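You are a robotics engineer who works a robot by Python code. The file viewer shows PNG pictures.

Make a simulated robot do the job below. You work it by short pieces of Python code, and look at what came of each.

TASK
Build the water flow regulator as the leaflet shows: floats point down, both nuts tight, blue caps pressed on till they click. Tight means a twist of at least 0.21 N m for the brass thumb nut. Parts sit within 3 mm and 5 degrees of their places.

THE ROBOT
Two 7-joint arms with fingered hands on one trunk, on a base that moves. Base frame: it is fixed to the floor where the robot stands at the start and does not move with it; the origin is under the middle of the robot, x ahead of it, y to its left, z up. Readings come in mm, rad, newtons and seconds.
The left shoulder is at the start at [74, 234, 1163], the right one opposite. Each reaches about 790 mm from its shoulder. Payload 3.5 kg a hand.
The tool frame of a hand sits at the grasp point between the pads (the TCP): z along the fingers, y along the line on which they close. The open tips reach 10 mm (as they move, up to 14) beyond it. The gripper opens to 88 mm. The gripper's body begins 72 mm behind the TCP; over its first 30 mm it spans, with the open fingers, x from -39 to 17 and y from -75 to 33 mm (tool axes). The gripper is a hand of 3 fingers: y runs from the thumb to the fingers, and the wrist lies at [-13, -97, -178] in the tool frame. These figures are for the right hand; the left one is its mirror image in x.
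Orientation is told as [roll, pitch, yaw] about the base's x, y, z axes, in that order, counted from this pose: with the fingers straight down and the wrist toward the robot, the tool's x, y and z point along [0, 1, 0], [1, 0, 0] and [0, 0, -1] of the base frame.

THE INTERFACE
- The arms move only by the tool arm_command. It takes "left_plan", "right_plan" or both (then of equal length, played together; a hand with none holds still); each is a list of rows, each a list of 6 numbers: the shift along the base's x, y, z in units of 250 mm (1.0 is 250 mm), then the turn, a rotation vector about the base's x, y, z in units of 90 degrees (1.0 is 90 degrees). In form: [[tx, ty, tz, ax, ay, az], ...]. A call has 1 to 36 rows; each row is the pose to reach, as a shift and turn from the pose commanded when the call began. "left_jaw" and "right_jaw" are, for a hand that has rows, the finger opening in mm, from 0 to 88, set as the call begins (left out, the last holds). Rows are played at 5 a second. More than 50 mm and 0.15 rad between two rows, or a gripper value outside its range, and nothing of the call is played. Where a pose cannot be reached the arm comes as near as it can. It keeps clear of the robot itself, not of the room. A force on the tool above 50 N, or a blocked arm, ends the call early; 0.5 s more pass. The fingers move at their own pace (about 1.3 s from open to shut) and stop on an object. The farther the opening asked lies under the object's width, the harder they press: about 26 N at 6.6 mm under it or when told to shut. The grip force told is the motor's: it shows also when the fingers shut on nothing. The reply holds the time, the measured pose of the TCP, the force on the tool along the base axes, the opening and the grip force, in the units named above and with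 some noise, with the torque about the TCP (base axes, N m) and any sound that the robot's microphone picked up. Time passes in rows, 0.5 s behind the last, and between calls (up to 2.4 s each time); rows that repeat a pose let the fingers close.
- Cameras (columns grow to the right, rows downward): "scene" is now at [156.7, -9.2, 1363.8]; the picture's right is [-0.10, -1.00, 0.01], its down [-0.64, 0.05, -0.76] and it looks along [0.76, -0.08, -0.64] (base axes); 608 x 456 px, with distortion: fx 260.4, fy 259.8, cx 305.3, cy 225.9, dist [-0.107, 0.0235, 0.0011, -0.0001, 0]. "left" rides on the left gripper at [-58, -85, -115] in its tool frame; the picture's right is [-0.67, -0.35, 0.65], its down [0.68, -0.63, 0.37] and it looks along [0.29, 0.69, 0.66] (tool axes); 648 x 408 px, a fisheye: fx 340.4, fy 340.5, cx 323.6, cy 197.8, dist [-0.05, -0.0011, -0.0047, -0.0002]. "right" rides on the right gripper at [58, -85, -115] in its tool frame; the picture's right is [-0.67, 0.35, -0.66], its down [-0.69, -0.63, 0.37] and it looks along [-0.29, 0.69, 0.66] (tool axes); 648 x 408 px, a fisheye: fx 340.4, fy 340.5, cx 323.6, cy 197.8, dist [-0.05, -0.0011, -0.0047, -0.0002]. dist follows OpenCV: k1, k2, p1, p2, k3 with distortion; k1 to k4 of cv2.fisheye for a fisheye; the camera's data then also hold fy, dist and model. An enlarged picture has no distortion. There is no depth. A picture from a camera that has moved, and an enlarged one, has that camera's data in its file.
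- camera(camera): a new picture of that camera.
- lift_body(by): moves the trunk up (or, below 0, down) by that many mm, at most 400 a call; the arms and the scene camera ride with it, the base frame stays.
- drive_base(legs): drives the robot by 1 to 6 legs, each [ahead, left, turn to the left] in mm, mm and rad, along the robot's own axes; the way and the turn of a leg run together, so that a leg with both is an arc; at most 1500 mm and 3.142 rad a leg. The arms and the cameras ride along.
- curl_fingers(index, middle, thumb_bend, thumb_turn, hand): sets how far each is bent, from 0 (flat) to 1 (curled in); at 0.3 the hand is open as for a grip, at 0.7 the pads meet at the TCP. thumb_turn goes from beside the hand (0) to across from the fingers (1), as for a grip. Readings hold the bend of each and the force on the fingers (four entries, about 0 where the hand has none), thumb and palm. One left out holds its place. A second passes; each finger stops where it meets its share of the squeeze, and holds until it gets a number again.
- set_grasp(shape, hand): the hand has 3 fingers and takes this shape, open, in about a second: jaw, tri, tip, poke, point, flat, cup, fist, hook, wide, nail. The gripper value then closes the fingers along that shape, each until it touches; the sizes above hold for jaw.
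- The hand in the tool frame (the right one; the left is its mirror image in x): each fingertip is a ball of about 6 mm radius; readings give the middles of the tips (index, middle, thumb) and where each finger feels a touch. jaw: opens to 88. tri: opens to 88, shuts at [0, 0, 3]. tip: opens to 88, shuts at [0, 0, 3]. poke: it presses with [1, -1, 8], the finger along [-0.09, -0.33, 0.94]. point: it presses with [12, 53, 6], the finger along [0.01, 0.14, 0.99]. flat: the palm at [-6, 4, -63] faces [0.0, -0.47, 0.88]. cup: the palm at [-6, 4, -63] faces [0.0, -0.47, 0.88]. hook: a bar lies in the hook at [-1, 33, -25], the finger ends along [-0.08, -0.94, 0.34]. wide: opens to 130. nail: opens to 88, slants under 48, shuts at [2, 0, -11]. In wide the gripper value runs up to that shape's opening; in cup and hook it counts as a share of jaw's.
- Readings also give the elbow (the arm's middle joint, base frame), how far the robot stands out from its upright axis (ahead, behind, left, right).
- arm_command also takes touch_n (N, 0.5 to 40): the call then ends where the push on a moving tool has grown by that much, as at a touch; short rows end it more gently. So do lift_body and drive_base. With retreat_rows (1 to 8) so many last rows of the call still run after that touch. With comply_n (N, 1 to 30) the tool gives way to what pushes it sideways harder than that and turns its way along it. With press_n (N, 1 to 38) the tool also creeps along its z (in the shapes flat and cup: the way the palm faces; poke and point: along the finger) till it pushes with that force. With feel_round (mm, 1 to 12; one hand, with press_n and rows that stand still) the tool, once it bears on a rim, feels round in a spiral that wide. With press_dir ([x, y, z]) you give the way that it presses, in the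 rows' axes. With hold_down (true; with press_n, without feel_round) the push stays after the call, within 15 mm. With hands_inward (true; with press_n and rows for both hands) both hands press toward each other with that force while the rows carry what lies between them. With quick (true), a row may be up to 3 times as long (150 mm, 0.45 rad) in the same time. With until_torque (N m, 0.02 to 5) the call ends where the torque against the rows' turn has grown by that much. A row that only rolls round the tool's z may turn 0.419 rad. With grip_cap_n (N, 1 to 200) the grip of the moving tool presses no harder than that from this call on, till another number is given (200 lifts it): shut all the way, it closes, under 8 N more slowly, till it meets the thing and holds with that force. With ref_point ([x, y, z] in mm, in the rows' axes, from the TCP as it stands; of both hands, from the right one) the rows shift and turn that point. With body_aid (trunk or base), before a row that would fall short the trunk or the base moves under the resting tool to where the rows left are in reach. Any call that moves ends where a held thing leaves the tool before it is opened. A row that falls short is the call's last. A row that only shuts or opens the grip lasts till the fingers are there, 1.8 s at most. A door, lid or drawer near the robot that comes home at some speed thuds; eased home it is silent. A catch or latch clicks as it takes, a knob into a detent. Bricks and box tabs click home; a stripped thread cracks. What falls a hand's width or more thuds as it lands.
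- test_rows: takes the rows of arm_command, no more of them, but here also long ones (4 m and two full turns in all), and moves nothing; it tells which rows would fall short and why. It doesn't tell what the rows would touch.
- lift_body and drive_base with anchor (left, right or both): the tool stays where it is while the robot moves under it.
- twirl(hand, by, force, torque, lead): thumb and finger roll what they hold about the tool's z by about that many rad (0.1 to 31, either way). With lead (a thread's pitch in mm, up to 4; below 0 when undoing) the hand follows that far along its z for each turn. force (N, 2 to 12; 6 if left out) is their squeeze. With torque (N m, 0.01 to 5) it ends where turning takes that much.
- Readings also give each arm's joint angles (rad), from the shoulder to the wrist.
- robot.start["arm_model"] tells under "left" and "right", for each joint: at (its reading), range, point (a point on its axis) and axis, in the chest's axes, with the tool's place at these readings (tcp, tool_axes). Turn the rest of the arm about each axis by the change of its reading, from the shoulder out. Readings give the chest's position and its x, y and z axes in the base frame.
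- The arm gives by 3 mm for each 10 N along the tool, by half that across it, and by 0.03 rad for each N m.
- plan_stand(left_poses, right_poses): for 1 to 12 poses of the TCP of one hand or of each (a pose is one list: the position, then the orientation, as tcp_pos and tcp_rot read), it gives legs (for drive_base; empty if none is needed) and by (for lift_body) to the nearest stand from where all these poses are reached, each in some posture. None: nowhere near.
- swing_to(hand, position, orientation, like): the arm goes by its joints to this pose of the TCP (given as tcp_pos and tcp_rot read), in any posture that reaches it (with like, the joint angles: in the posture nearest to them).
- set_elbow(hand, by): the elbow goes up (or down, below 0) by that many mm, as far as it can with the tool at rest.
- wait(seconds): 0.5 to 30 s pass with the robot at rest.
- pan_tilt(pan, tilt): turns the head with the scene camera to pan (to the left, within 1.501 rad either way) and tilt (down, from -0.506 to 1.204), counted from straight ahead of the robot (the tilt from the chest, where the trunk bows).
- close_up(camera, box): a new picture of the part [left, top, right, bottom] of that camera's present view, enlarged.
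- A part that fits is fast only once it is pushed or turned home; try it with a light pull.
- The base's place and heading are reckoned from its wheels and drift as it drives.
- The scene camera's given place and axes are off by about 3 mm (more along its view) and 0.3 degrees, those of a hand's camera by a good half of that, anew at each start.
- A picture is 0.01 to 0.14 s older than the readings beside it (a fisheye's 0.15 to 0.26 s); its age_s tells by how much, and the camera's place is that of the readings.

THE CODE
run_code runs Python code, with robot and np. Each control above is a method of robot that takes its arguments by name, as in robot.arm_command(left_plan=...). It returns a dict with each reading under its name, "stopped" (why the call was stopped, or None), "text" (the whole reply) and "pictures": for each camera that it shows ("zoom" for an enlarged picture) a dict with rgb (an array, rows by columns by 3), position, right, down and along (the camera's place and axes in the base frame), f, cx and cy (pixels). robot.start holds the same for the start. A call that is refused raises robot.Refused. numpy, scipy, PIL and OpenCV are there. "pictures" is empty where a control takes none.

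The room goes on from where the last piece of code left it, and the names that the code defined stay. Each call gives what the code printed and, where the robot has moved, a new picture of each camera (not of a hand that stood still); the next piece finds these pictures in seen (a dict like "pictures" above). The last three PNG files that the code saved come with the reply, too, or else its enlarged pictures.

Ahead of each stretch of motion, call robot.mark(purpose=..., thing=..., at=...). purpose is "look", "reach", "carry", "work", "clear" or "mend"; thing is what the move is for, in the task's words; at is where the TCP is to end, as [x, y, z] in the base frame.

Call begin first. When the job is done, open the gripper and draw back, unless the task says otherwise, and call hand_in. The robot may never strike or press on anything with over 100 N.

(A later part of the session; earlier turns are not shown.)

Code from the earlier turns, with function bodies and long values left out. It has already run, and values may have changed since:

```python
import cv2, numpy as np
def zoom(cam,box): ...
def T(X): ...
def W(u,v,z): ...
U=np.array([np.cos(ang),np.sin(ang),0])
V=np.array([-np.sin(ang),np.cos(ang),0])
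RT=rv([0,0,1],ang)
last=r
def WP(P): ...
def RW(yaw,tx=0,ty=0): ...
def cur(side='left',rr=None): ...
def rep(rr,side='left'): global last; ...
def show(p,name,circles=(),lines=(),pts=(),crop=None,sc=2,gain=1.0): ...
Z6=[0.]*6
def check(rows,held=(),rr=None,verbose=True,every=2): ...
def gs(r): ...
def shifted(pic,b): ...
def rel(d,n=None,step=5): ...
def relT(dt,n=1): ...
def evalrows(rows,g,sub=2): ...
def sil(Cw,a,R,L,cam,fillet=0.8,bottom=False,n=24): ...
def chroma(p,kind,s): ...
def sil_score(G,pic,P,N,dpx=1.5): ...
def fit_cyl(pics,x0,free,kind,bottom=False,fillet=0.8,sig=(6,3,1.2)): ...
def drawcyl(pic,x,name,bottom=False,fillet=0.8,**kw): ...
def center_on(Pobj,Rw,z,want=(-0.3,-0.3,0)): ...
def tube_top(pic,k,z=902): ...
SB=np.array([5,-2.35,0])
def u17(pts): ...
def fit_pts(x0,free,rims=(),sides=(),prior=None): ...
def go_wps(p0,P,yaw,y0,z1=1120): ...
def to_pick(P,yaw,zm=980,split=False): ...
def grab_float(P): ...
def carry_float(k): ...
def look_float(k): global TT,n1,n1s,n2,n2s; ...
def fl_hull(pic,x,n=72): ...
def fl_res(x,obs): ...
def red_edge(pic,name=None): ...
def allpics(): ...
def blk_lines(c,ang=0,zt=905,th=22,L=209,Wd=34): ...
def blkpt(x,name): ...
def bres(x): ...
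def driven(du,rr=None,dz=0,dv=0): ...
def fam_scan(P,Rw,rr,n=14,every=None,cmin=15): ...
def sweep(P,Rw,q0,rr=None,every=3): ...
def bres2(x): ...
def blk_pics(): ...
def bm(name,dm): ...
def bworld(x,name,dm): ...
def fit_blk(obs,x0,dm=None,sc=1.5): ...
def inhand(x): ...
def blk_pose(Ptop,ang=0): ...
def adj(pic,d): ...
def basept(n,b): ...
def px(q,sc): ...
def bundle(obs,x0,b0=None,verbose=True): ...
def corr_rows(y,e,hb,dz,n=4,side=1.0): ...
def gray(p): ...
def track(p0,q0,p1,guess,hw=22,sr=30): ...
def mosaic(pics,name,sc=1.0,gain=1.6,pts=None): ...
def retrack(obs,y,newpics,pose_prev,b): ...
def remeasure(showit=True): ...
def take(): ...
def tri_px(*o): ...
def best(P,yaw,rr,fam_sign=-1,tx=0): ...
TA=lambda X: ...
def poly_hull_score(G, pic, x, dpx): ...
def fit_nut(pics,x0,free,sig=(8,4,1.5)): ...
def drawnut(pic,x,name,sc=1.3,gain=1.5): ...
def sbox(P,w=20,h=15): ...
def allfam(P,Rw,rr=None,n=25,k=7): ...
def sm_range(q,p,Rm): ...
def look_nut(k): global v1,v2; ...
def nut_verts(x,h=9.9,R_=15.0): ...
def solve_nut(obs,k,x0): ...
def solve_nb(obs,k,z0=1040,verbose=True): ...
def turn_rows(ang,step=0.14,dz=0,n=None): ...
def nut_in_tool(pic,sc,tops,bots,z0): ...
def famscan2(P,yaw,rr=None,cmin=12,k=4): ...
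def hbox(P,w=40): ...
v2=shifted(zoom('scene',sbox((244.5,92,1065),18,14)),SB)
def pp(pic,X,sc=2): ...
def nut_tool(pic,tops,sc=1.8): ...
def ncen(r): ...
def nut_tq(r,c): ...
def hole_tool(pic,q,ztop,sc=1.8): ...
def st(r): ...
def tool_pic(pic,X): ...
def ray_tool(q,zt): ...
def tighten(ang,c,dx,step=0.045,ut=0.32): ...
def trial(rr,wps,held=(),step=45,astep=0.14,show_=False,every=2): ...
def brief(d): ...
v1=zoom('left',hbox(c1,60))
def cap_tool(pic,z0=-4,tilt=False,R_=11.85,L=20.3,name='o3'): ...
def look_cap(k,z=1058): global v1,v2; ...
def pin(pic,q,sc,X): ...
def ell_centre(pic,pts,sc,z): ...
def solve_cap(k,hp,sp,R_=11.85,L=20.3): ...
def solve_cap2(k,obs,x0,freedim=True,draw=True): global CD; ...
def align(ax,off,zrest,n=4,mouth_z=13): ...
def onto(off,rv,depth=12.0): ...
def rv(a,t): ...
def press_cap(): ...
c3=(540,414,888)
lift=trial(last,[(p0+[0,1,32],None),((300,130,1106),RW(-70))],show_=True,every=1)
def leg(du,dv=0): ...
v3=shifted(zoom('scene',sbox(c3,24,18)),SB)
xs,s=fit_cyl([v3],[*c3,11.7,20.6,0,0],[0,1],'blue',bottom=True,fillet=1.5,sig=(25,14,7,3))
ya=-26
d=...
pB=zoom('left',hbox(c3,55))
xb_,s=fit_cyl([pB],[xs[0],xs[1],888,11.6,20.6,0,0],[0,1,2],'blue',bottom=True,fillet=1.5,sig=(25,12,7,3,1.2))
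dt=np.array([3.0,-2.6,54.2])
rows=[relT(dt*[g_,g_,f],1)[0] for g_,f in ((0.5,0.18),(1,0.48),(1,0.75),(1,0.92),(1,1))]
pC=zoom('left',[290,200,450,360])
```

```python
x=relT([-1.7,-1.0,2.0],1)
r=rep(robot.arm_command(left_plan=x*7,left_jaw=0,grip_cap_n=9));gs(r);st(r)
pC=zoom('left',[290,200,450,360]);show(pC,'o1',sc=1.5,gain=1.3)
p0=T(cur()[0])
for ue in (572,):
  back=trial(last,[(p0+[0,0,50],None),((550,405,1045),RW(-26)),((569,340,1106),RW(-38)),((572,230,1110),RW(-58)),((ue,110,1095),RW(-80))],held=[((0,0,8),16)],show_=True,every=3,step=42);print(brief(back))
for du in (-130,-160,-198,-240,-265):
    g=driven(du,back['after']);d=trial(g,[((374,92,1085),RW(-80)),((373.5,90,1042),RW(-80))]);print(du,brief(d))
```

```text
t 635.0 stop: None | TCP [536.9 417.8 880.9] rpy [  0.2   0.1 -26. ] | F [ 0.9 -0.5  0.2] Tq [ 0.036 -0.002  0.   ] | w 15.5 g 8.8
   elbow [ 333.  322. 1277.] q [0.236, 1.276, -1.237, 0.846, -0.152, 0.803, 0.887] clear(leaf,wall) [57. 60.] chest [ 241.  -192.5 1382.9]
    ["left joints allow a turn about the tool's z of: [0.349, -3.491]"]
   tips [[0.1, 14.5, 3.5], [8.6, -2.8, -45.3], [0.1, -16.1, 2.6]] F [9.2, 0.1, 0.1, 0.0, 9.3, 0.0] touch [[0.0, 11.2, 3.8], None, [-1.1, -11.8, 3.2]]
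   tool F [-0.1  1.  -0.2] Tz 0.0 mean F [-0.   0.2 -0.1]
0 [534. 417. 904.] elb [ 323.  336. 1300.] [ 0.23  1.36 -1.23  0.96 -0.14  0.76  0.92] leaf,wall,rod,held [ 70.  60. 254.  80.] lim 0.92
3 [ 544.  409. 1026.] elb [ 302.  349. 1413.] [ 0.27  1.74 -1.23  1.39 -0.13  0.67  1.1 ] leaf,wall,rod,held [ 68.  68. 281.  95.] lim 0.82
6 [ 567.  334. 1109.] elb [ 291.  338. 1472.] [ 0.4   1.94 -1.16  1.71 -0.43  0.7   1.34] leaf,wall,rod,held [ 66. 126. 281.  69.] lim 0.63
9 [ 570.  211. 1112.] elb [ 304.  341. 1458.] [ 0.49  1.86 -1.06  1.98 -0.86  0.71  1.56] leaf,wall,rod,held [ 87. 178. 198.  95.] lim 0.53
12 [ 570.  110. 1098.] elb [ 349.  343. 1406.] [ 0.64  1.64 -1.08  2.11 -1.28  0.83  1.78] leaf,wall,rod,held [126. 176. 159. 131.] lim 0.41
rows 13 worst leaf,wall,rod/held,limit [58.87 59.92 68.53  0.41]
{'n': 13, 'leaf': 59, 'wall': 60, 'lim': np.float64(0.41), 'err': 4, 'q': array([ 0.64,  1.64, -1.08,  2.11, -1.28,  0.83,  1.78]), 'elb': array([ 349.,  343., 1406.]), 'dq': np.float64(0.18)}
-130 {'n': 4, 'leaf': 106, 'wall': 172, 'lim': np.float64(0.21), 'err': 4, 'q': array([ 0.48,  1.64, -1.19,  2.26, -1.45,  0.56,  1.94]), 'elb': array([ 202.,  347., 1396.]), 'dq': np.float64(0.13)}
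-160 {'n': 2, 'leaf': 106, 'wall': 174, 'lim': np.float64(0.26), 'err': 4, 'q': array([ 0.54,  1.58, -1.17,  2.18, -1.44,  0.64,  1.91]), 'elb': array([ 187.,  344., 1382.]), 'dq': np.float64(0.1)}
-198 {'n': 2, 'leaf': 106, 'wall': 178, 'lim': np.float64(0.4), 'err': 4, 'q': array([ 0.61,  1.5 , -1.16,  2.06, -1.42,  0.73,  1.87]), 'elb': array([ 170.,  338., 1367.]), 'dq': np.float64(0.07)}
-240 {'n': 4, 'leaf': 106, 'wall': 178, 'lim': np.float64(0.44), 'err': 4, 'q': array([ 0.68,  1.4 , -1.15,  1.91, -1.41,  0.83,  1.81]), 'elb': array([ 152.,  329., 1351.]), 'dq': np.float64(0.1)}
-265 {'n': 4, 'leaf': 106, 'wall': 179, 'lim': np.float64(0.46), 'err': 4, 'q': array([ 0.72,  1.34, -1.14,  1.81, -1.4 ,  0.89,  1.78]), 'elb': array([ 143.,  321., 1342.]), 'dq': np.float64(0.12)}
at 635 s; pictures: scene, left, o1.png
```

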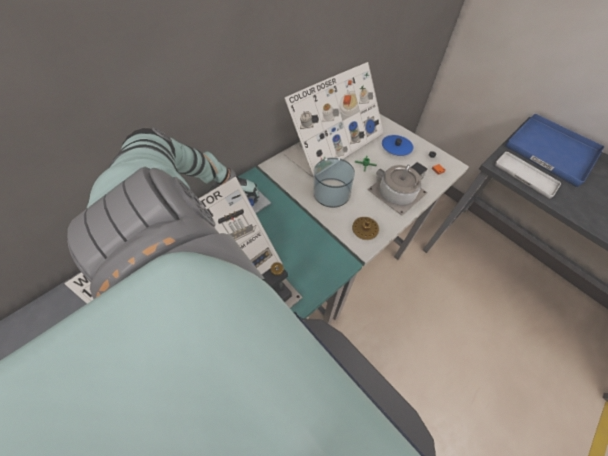

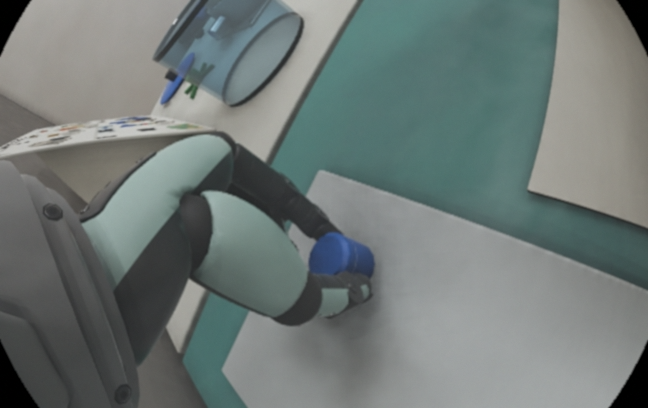

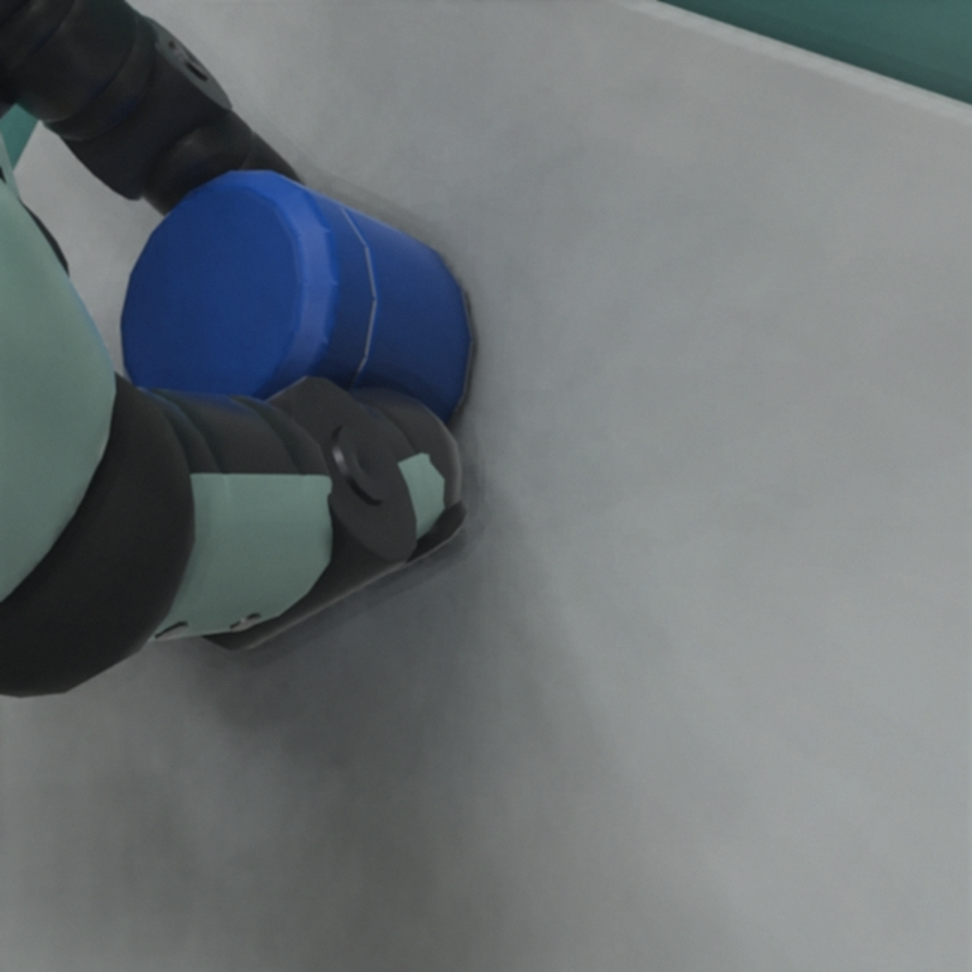

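```python
back=trial(last,[(p0+[0,0,50],None),((550,405,1045),RW(-26)),((569,340,1106),RW(-38)),((572,230,1110),RW(-58)),((572,92,1092),RW(-80))],held=[((0,0,8),16)],step=42);print(brief(back))
robot.mark(purpose='carry',thing='blue cap',at=[float(a) for a in WP((373,90,1042))])
r=rep(robot.arm_command(left_plan=[[0,0,6/250,0,0,0]]+back['rows']));gs(r)
pa=T(cur()[0])
r=rep(robot.drive_base(legs=[leg(372.5-pa[0])]));gs(r)
r=rep(robot.arm_command(left_plan=rel([0,90-pa[1],1071-pa[2]],n=3)));gs(r)
look_cap(4,1052)
```

```text
{'n': 14, 'leaf': 60, 'wall': 60, 'lim': np.float64(0.38), 'err': 4, 'q': array([ 0.66,  1.6 , -1.1 ,  2.14, -1.36,  0.8 ,  1.88]), 'elb': array([ 357.,  342., 1399.]), 'dq': np.float64(0.17)}
t 639.1 stop: None | TCP [ 574.3   90.5 1092.8] rpy [  0.   -0.2 -79.8] | F [ 0.8  0.4 -0.2] Tq [ 0.038 -0.024 -0.03 ] | w 16.1 g 8.7
   elbow [ 358.  341. 1400.] q [0.689, 1.613, -1.14, 2.145, -1.335, 0.777, 1.876] clear(leaf,wall) [139. 179.] chest [ 242.  -194.4 1381.9]
    ["left joints allow a turn about the tool's z of: [4.014, -0.349]"]
   tips [[0.1, 14.5, 3.5], [6.7, -2.4, -49.2], [-1.5, -16.6, 2.5]] F [8.8, 0.0, 0.0, 0.0, 8.8, 0.0] touch [[0.1, 11.0, 3.1], None, [-0.5, -11.0, 2.4]]
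t 641.3 stop: None | TCP [ 366.1   90.5 1094.5] rpy [  0.2  -0.2 -79.4] | F [-0.1  0.3 -0.2] Tq [0.026 0.016 0.02 ] | w 13.8 g 8.4
   elbow [ 153.  335. 1404.] q [0.689, 1.613, -1.14, 2.145, -1.335, 0.777, 1.876] clear(leaf,wall) [140. 181.] chest [  35.3 -196.4 1382.7]
   tips [[-1.1, 14.9, 3.5], [6.9, -2.3, -49.0], [0.6, -15.8, 3.1]] F [9.1, 0.0, 0.0, 0.1, 8.9, 0.1] touch [[-0.4, 10.8, 3.9], None, [0.3, -12.0, 3.3]]
t 643.0 stop: None | TCP [ 368.2   89.8 1074.9] rpy [  0.1  -0.2 -79.4] | F [ 0.1  0.4 -0.3] Tq [ 0.022  0.002 -0.02 ] | w 14.5 g 9.2
   elbow [ 157.  336. 1389.] q [0.665, 1.578, -1.161, 2.122, -1.361, 0.744, 1.876] clear(leaf,wall) [127. 182.] chest [  39.6 -196.7 1381.3]
    ["left joints allow a turn about the tool's z of: [4.014, -0.175]"]
   tips [[-1.1, 14.9, 3.5], [6.9, -2.3, -49.0], [0.6, -15.8, 3.1]] F [9.3, 0.1, 0.0, 0.0, 9.2, 0.0] touch [[-0.2, 10.9, 4.1], None, [-1.6, -12.9, 3.2]]
at 643 s; pictures: scene, right, left, o1.png, o2.png
```

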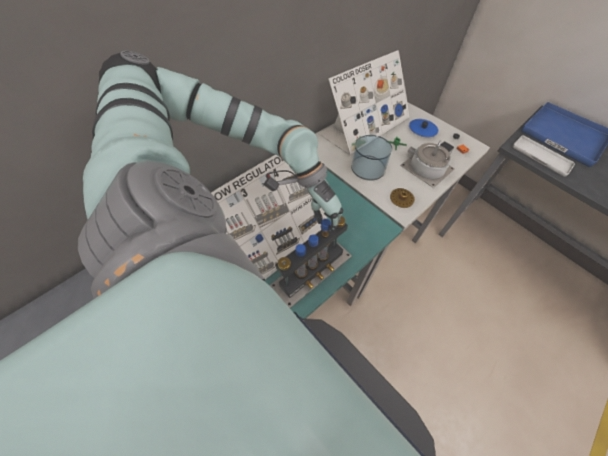

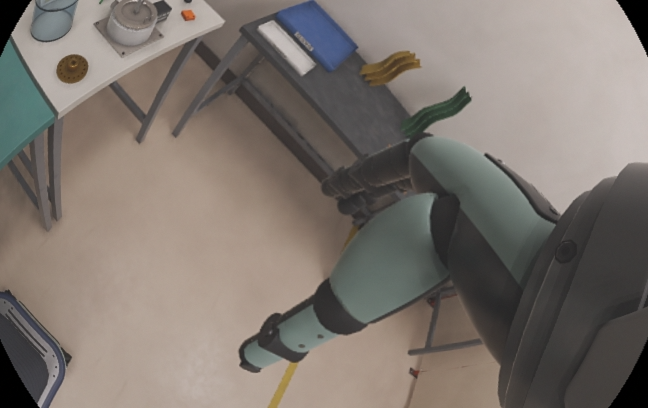

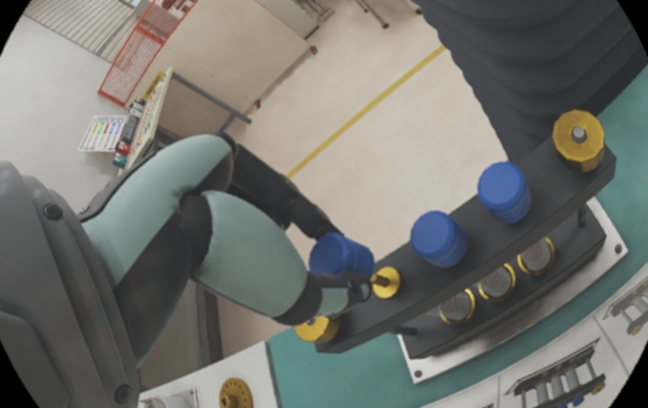

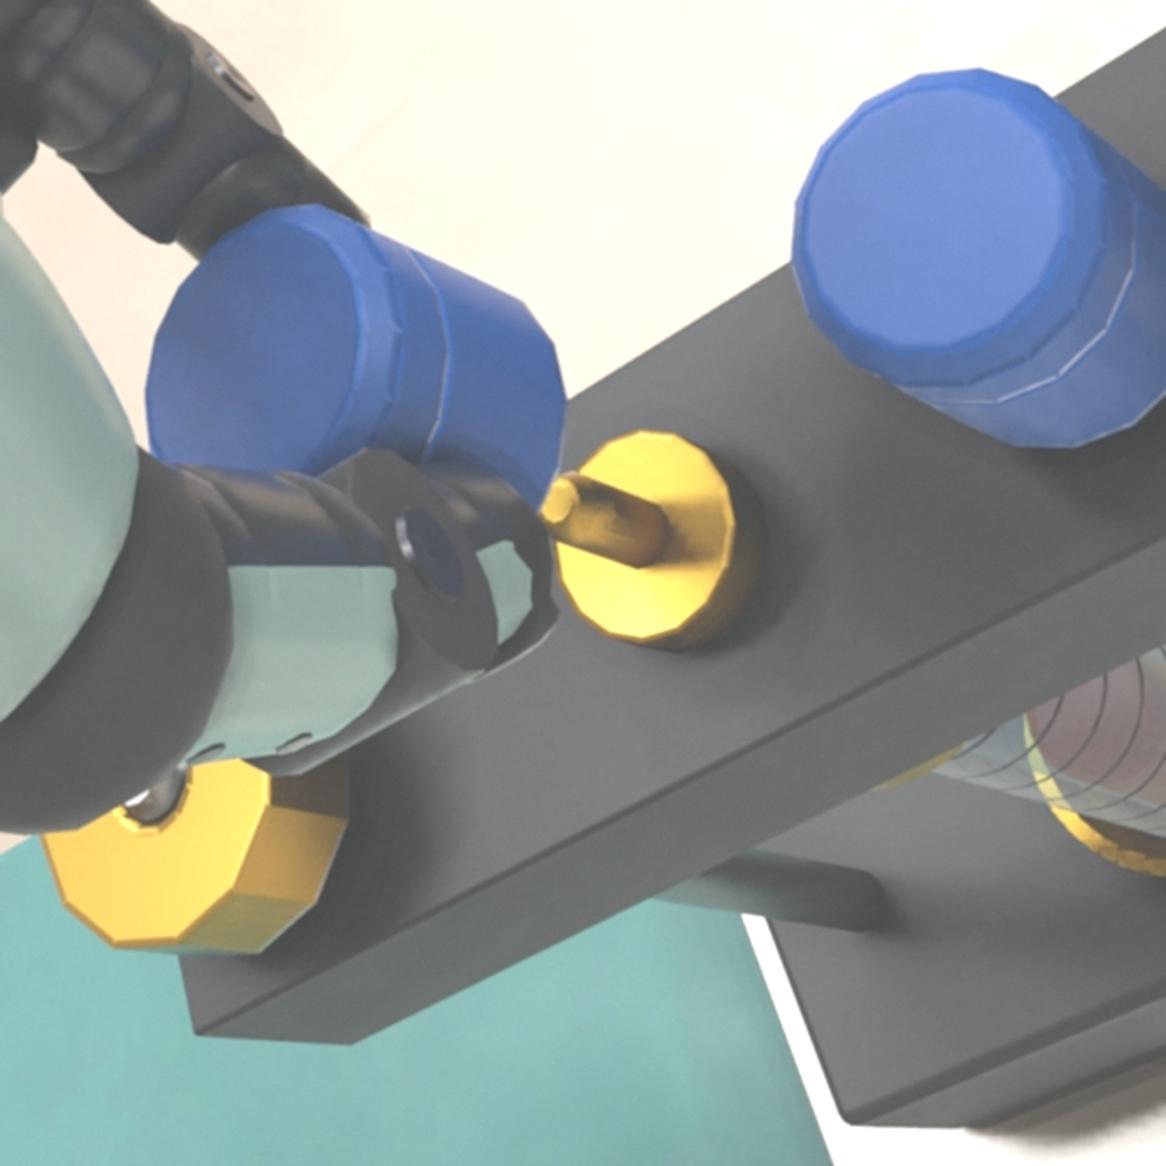

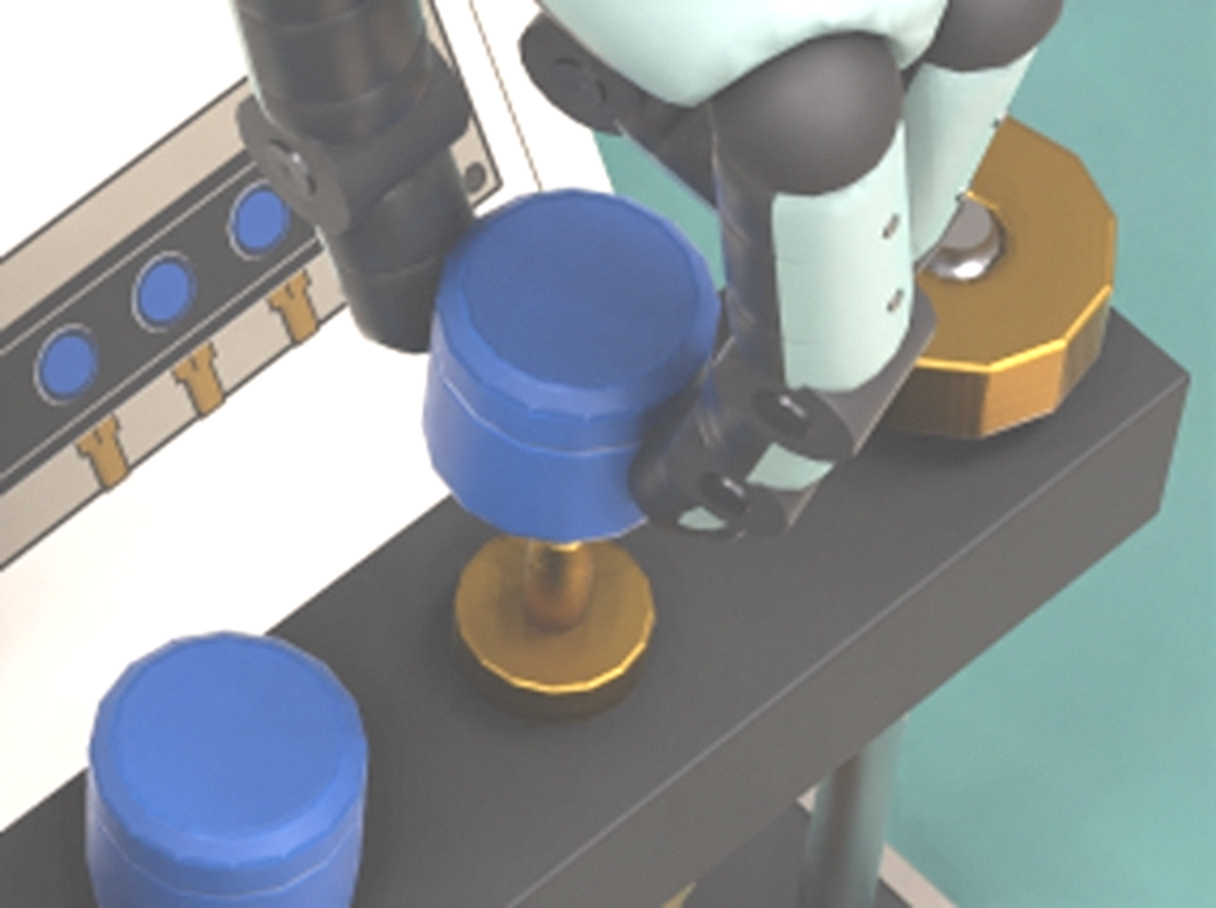

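```python
o1,o2=v1,v2
look_cap(4,1052)
print(np.abs(o1['rgb'].astype(float)-v1['rgb']).mean(),np.abs(o2['rgb'].astype(float)-v2['rgb']).mean())
```

```text
7.214461718234009 0.8173400185485741
at 643 s; pictures: o1.png, o2.png
```

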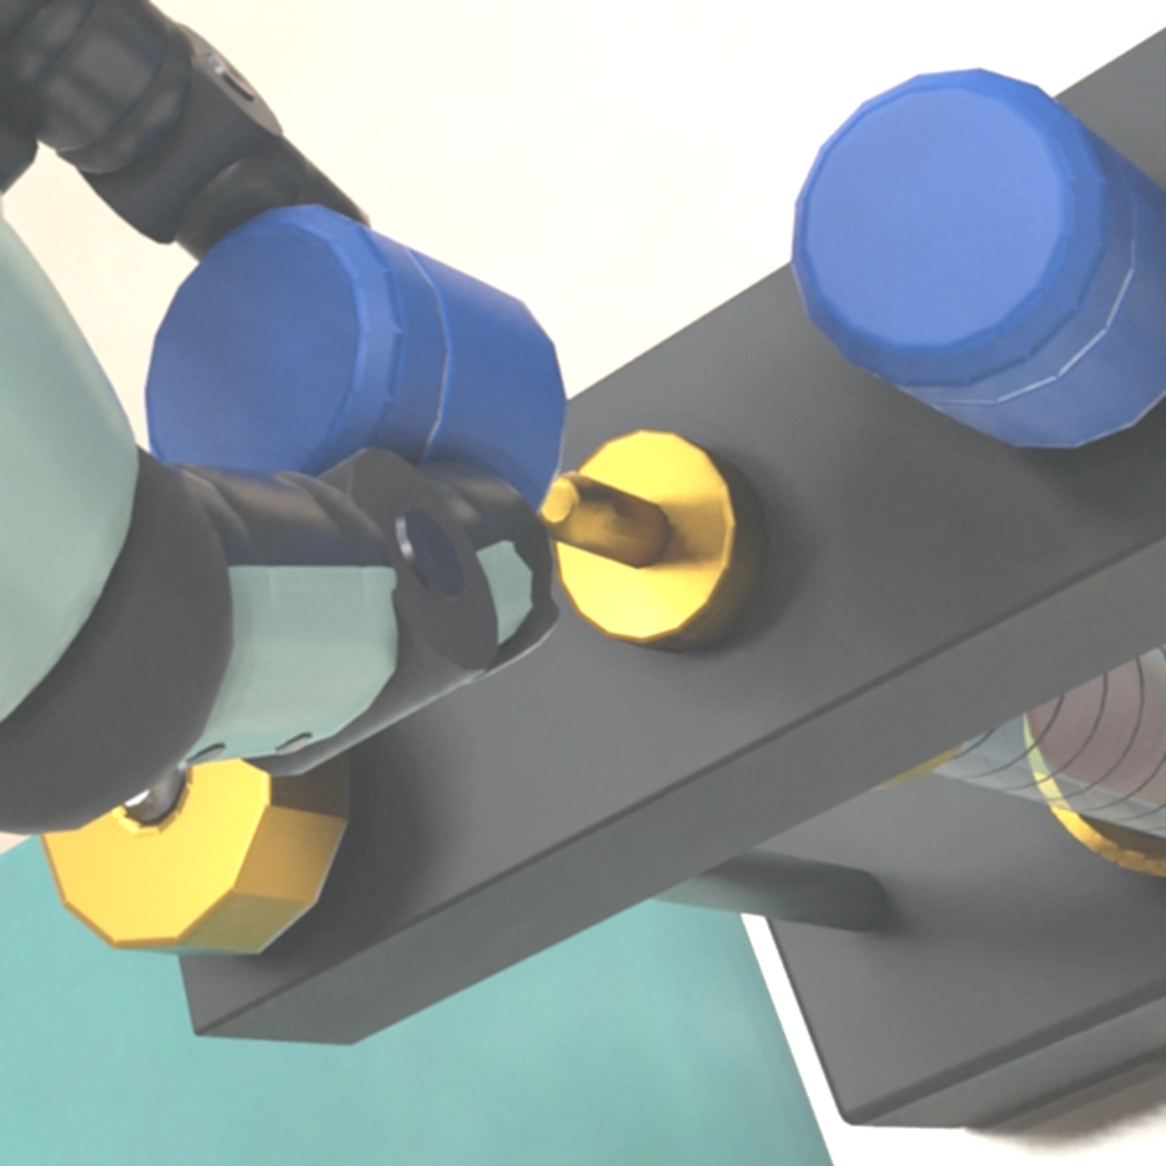

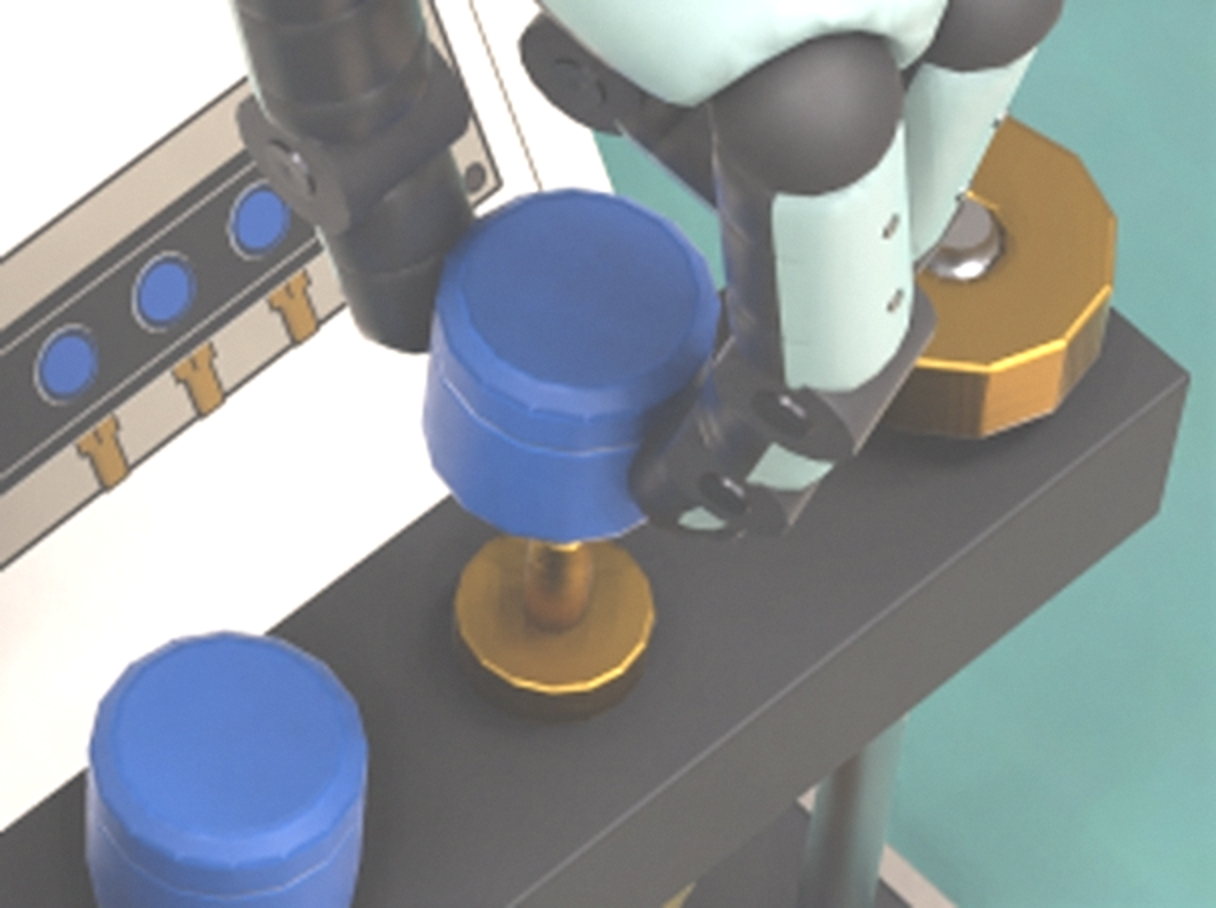

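```python
Oh={'top':[(280,221),(318,237),(347,275),(359,325),(355,378),(337,425),(305,470)],'seam':[(410,251),(437,290),(447,347),(442,412),(422,462)],'bot':[(524,304),(555,345),(566,402),(560,464),(540,508)],'side':[(370,229),(440,262),(500,292)],
'collar':[(606,442),(640,431),(674,434),(705,453),(727,486),(736,526),(730,568),(708,606),(677,632),(642,642),(607,634),(578,612),(559,577)],'tip':[(560,499)]}
Os={'top':[(462,285),(477,236),(520,202),(682,242),(700,293),(681,343),(633,378),(577,388),(523,375),(480,337)],'seam':[(432,358),(452,396),(490,430),(538,450),(588,453),(632,446)],'bot':[(423,420),(433,468),(467,510),(515,536),(568,543),(618,537),(646,522)],'side':[(436,300),(430,355),(425,400),(720,305)],
'collar':[(454,612),(461,578),(484,549),(656,615),(649,582),(627,551),(646,646),(622,674),(588,691),(551,694),(515,687),(484,668),(462,642)]}
ax,off,y=solve_cap2(4,[(v1,1.8,Oh),(v2,2,Os)],[373,88,1084],freedim=False)
```

```text
cap top [ 372.39   87.48 1085.31] lean deg (u,v) [ 0.1 -0.7] +- [0.2 0.2] cams [ 4.4 -1.7 -0.3  6.1  0.6 -3.1] dims [ 9.72 11.78  6.92 20.82  8.87] rms 0.112
mouth rel spindle tip [-2.14 -0.26 18.49] +- [0.07 0.07 0.13]
at 643 s; pictures: none, as the robot has not moved
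```

```python
rvec=RT@np.cross(ax,[0,0,1.])
rp=[float(a) for a in cur()[1]@np.array([0,0,14])]
robot.mark(purpose='carry',thing='blue cap',at=[float(a) for a in WP(T(cur()[0])+[2.1,0.3,-30.5])])
r=rep(robot.arm_command(left_plan=onto(off,rvec),ref_point=rp,touch_n=4));gs(r);st(r)
look_cap(4,1045)
```

```text
t 645.3 stop: None | TCP [ 369.2   90.5 1043.8] rpy [  0.   -0.9 -79.6] | F [ 0.7 -1.7  2.2] Tq [-0.01  -0.041  0.   ] | w 14.3 g 9.6
   elbow [ 163.  335. 1370.] q [0.618, 1.513, -1.18, 2.051, -1.354, 0.707, 1.82] clear(leaf,wall) [103. 184.] chest [  39.5 -197.4 1381.3]
    ["left joints allow a turn about the tool's z of: [3.84, -0.175]"]
   tips [[-1.1, 14.9, 3.5], [6.9, -2.3, -49.0], [-0.1, -15.0, 2.2]] F [10.1, 0.1, 0.0, 0.0, 8.8, 0.0] touch [[0.1, 11.0, 3.6], None, [-1.6, -11.1, 2.3]]
   tool F [ 0.4  1.8 -2.2] Tz 0.0 mean F None
at 645 s; pictures: scene, left, o1.png, o2.png
```

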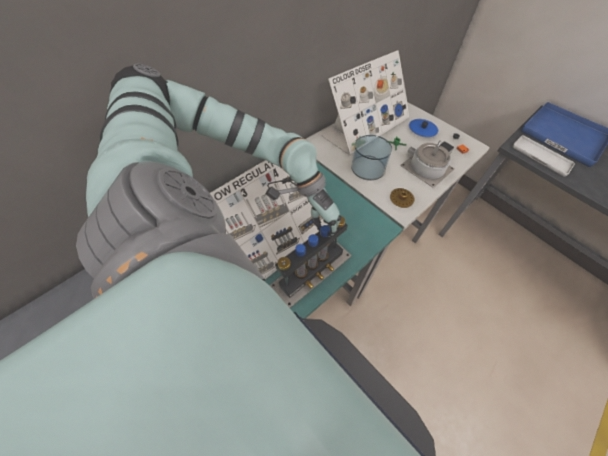

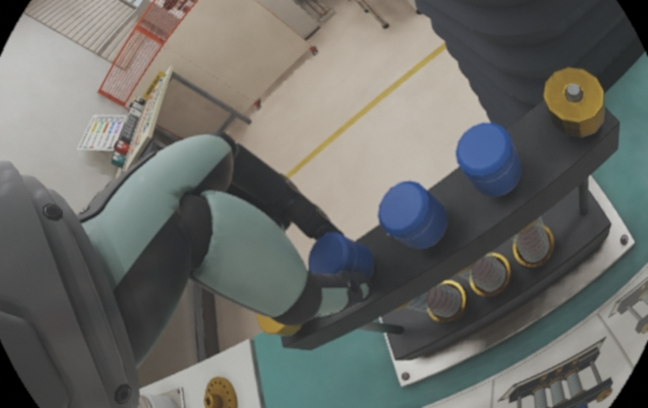

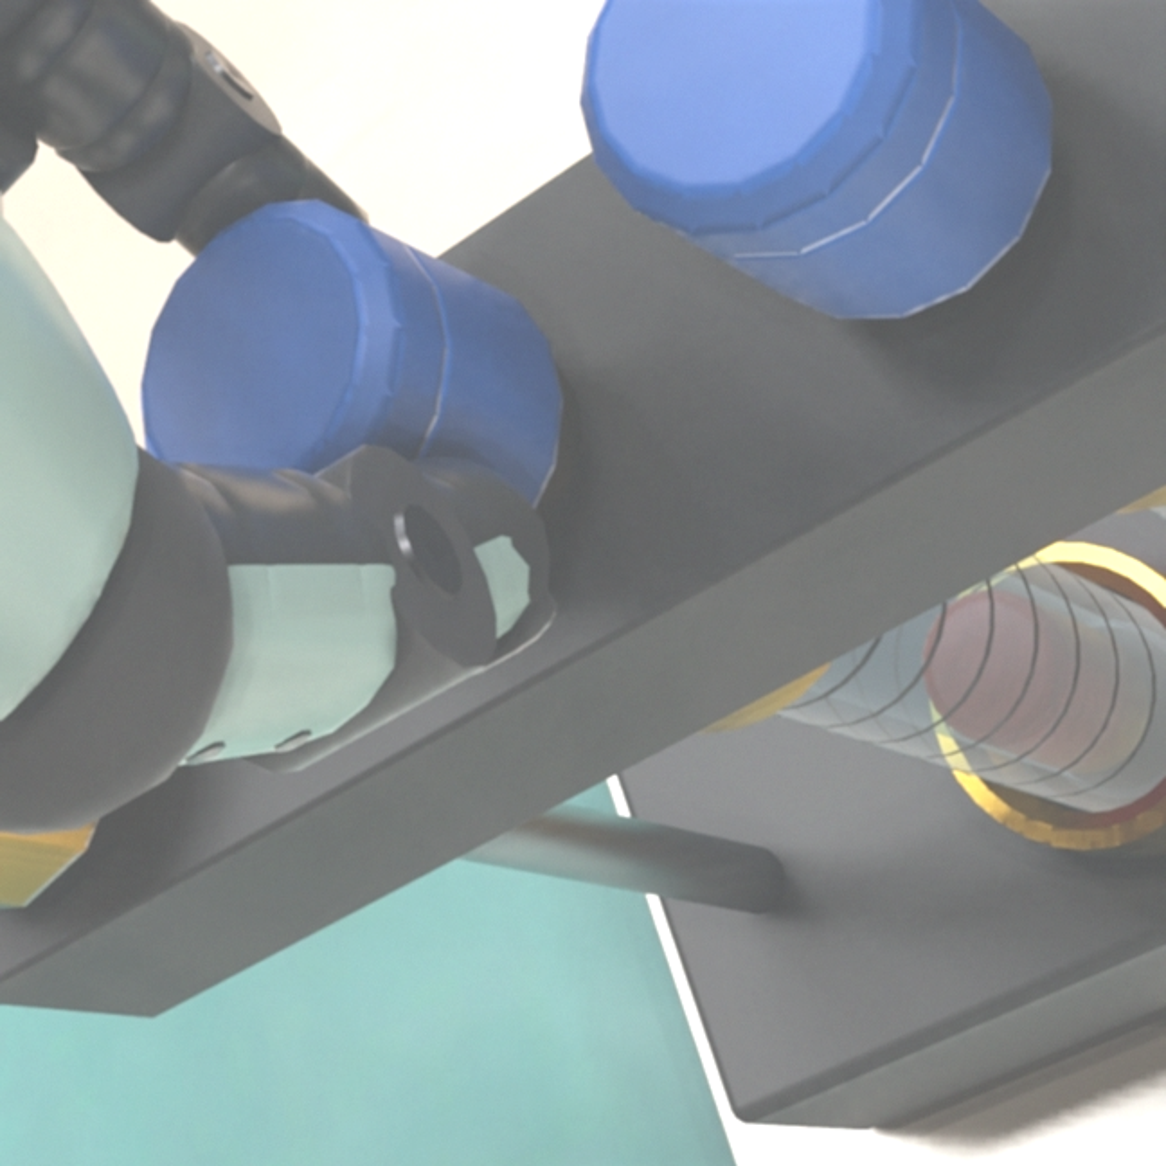

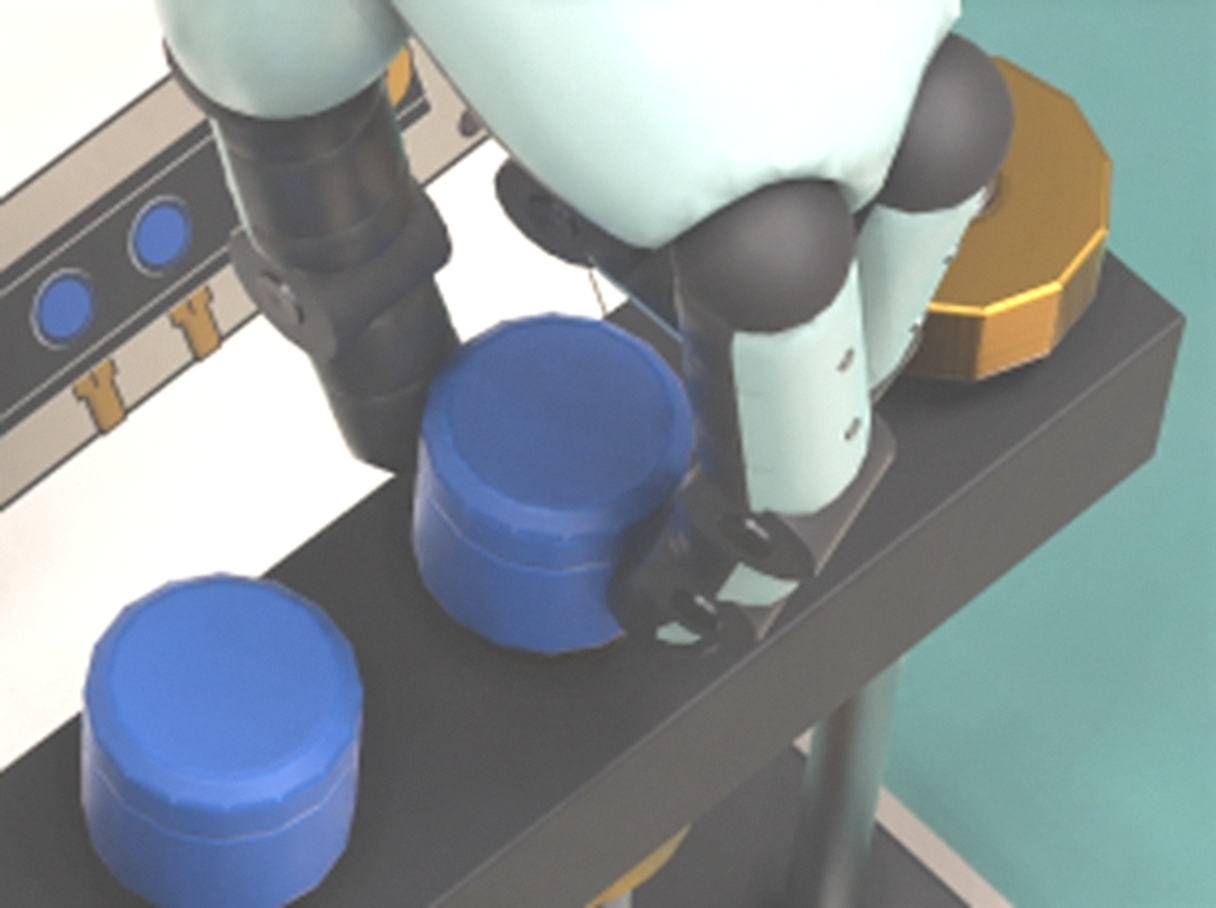

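```python
ok,r=press_cap()
if ok:
    Fz=r['left_ft_force'][2];up_=float(np.clip((Fz+2.6)/1.8,3,9.3));print('pull by',up_)
    r=rep(robot.arm_command(left_plan=rel([0,0,up_],n=4)));gs(r);st(r)
look_cap(4,1045)
```

```text
t 647.4 stop: None | TCP [ 369.    89.6 1041.1] rpy [  0.1  -1.  -79.5] | F [ 1.1  1.3 13.7] Tq [0.003 0.014 0.02 ] | w 14.9 g 15.6
   elbow [ 166.  336. 1368.] q [0.616, 1.501, -1.183, 2.04, -1.361, 0.705, 1.82] clear(leaf,wall) [101. 183.] chest [  39.  -196.2 1381.9]
    ["left joints allow a turn about the tool's z of: [3.84, -0.175]", 'heard: snap']
   tips [[-2.0, 12.9, 3.2], [6.9, -2.3, -49.0], [0.3, -16.4, 3.0]] F [16.1, 0.0, 0.0, 0.0, 17.8, 0.1] touch [[-1.7, 10.1, 3.3], None, [0.3, -11.8, 3.1]]
   tool F [  1.3  -0.9 -13.7] Tz 0.02 mean F None
pull by 9.055555555555555
t 648.6 stop: None | TCP [ 369.5   90.2 1043. ] rpy [  0.   -0.9 -79.4] | F [ 1.8 -1.7 -4.3] Tq [-0.034 -0.021 -0.02 ] | w 13.7 g 16.0
   elbow [ 165.  335. 1371.] q [0.616, 1.511, -1.18, 2.051, -1.356, 0.707, 1.822] clear(leaf,wall) [101. 182.] chest [  40.5 -195.6 1381.6]
    ["left joints allow a turn about the tool's z of: [3.84, -0.175]"]
   tips [[-1.6, 13.5, 3.6], [6.9, -2.3, -49.0], [-0.8, -15.5, 3.7]] F [17.0, 0.0, 0.1, 0.0, 15.4, 0.1] touch [[-2.4, 11.7, 4.9], None, [0.0, -10.9, 3.0]]
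   tool F [1.5 1.9 4.3] Tz -0.02 mean F None
at 649 s; pictures: scene, o1.png, o2.png
```

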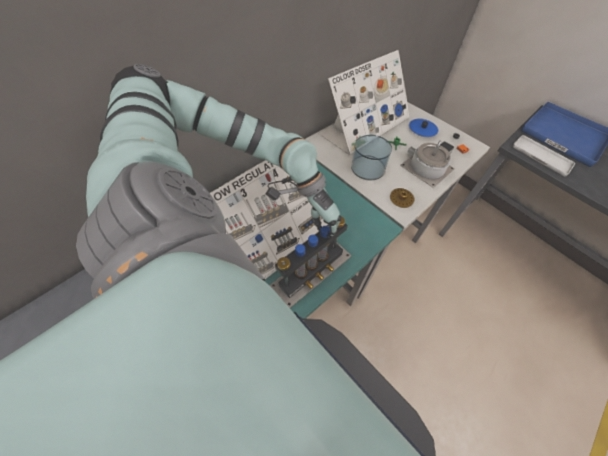

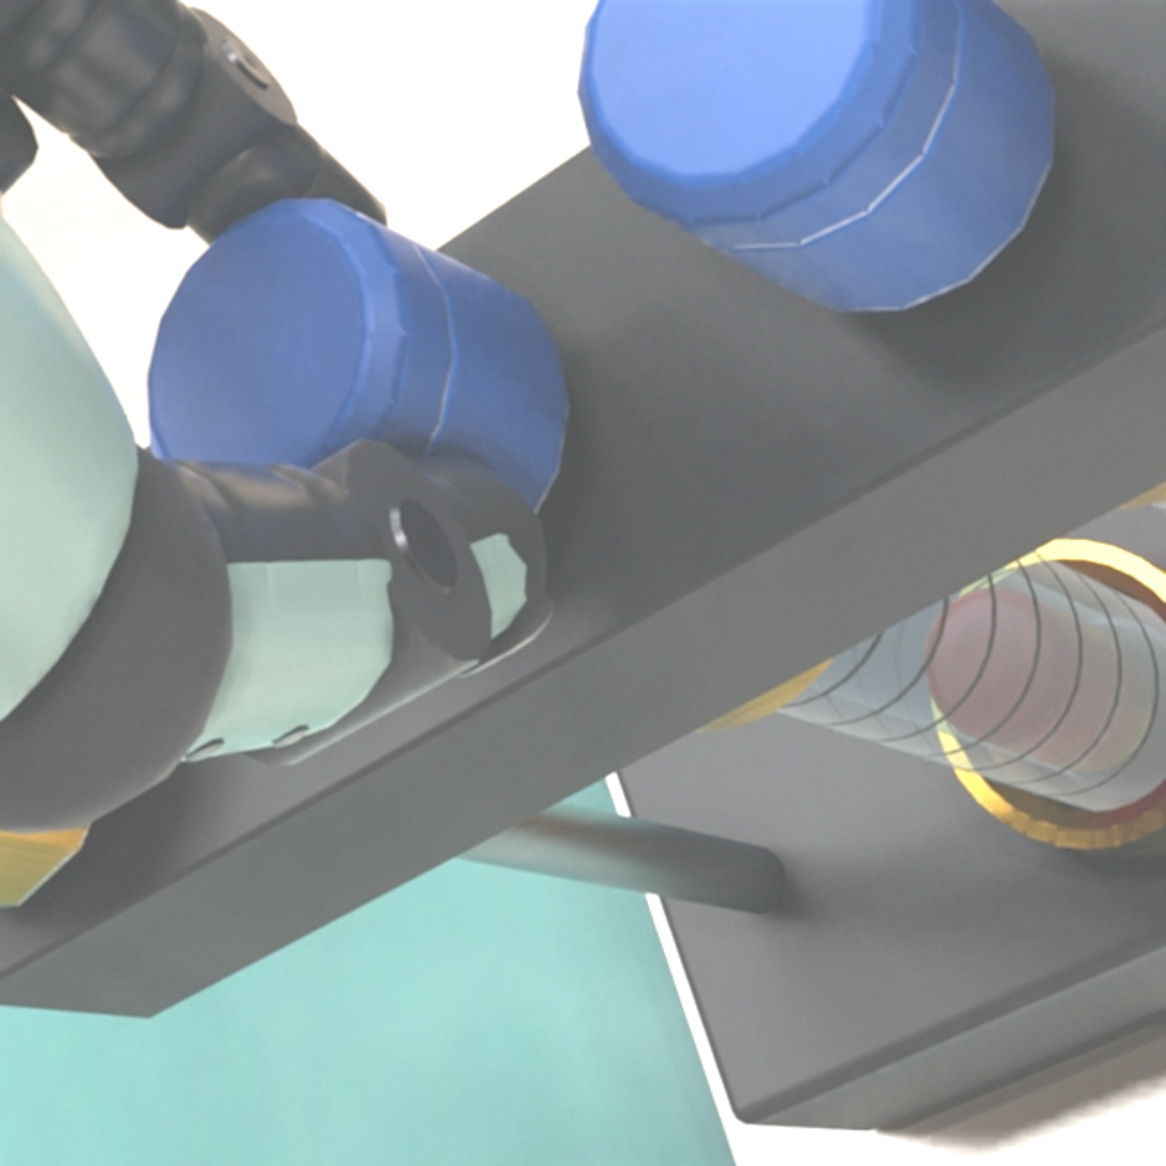

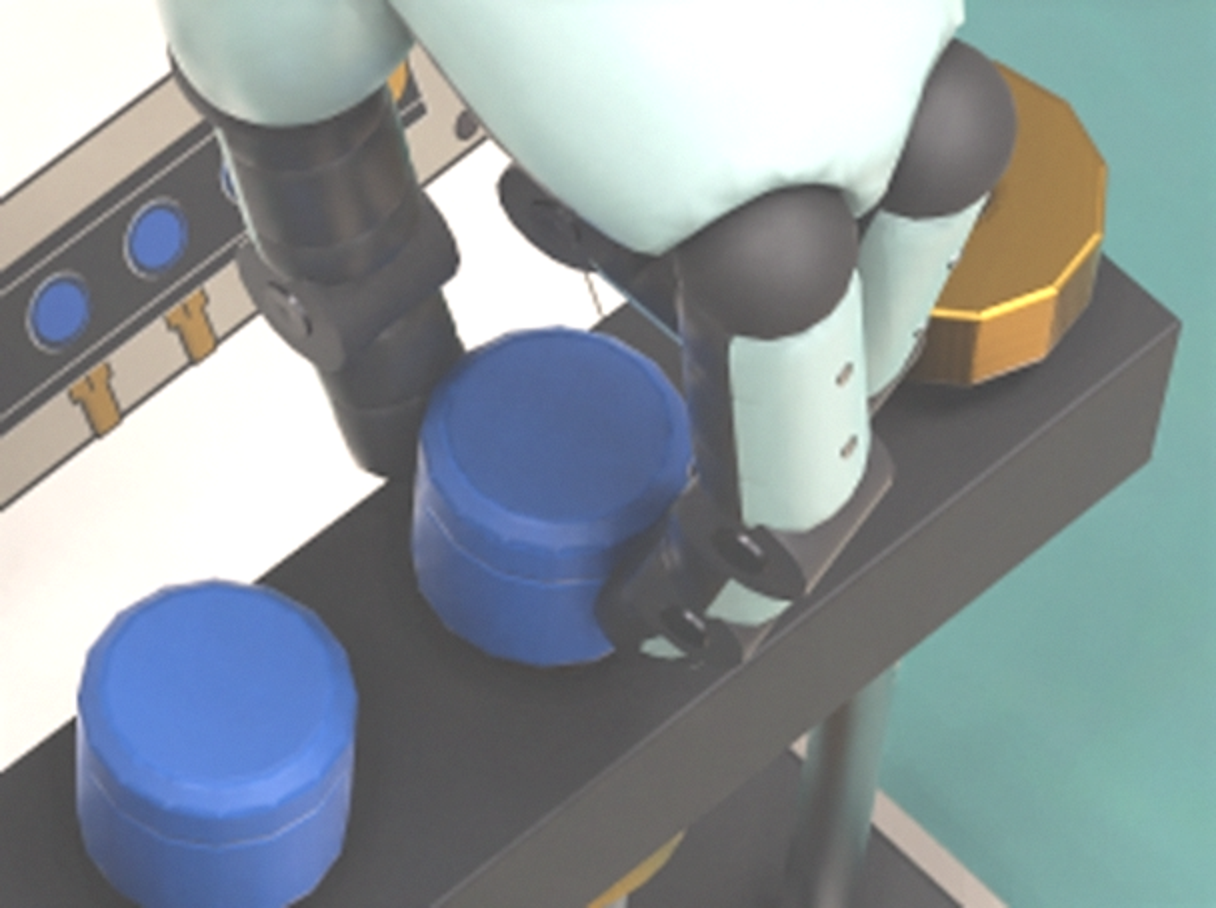

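```python
p0=T(cur()[0])
d=trial(last,[(p0+[0,0,35],None),((400,80,1130),RW(-80)),((470,60,1170),RW(-80))],show_=True,every=2);print(brief(d))
robot.mark(purpose='clear',thing='blue cap',at=[float(a) for a in WP((470,60,1170))])
r=rep(robot.arm_command(left_plan=[Z6,[0,0,6/250,0,0,0]]+d['rows'],left_jaw=88,grip_cap_n=200))
v3=shifted(zoom('scene',sbox((334.5,88,975),62,47)),SB);show(v3,'o1',sc=2,gain=1.3)
bx=hbox((334.5,88,965),90);print(bx)
bx=[max(0,bx[0]),max(0,bx[1]),min(648,bx[2]),min(408,bx[3])]
v4=zoom('left',bx);show(v4,'o2',sc=1.8,gain=1.3)
```

```text
0 [ 366.   91. 1062.] elb [ 159.  338. 1382.] [ 0.64  1.55 -1.16  2.09 -1.34  0.73  1.83] leaf,wall,rod,held [114. 181.  43.  -8.] lim 0.43
2 [ 392.   82. 1127.] elb [ 168.  335. 1405.] [ 0.78  1.58 -1.1   2.11 -1.34  0.9   1.9 ] leaf,wall,rod,held [165. 184. 106.  56.] lim 0.41
4 [ 450.   65. 1166.] elb [ 211.  320. 1398.] [ 0.96  1.45 -1.08  1.94 -1.38  1.08  1.93] leaf,wall,rod,held [204. 199. 145. 100.] lim 0.57
5 [ 467.   61. 1171.] elb [ 225.  314. 1394.] [ 1.    1.4  -1.09  1.88 -1.39  1.12  1.92] leaf,wall,rod,held [211. 205. 153. 110.] lim 0.63
rows 6 worst leaf,wall,rod/held,limit [113.71 180.43  -7.9    0.38]
{'n': 6, 'leaf': 114, 'wall': 180, 'lim': np.float64(0.38), 'err': 4, 'q': array([ 1.  ,  1.4 , -1.09,  1.88, -1.39,  1.12,  1.92]), 'elb': array([ 225.,  314., 1394.]), 'dq': np.float64(0.1)}
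t 653.5 stop: None | TCP [ 470.3   60.6 1172.5] rpy [  0.2  -0.3 -79.9] | F [-1.  -0.3 -0.3] Tq [-0.015 -0.033  0.03 ] | w 87.8 g 0.0
   elbow [ 225.  313. 1395.] q [0.988, 1.401, -1.07, 1.88, -1.398, 1.131, 1.922] clear(leaf,wall) [212. 205.] chest [  39.9 -196.  1382.2]
    ["left joints allow a turn about the tool's z of: [5.411, -0.524]"]
[511, 160, 691, 340]
at 653 s; pictures: scene, left, o1.png, o2.png
```

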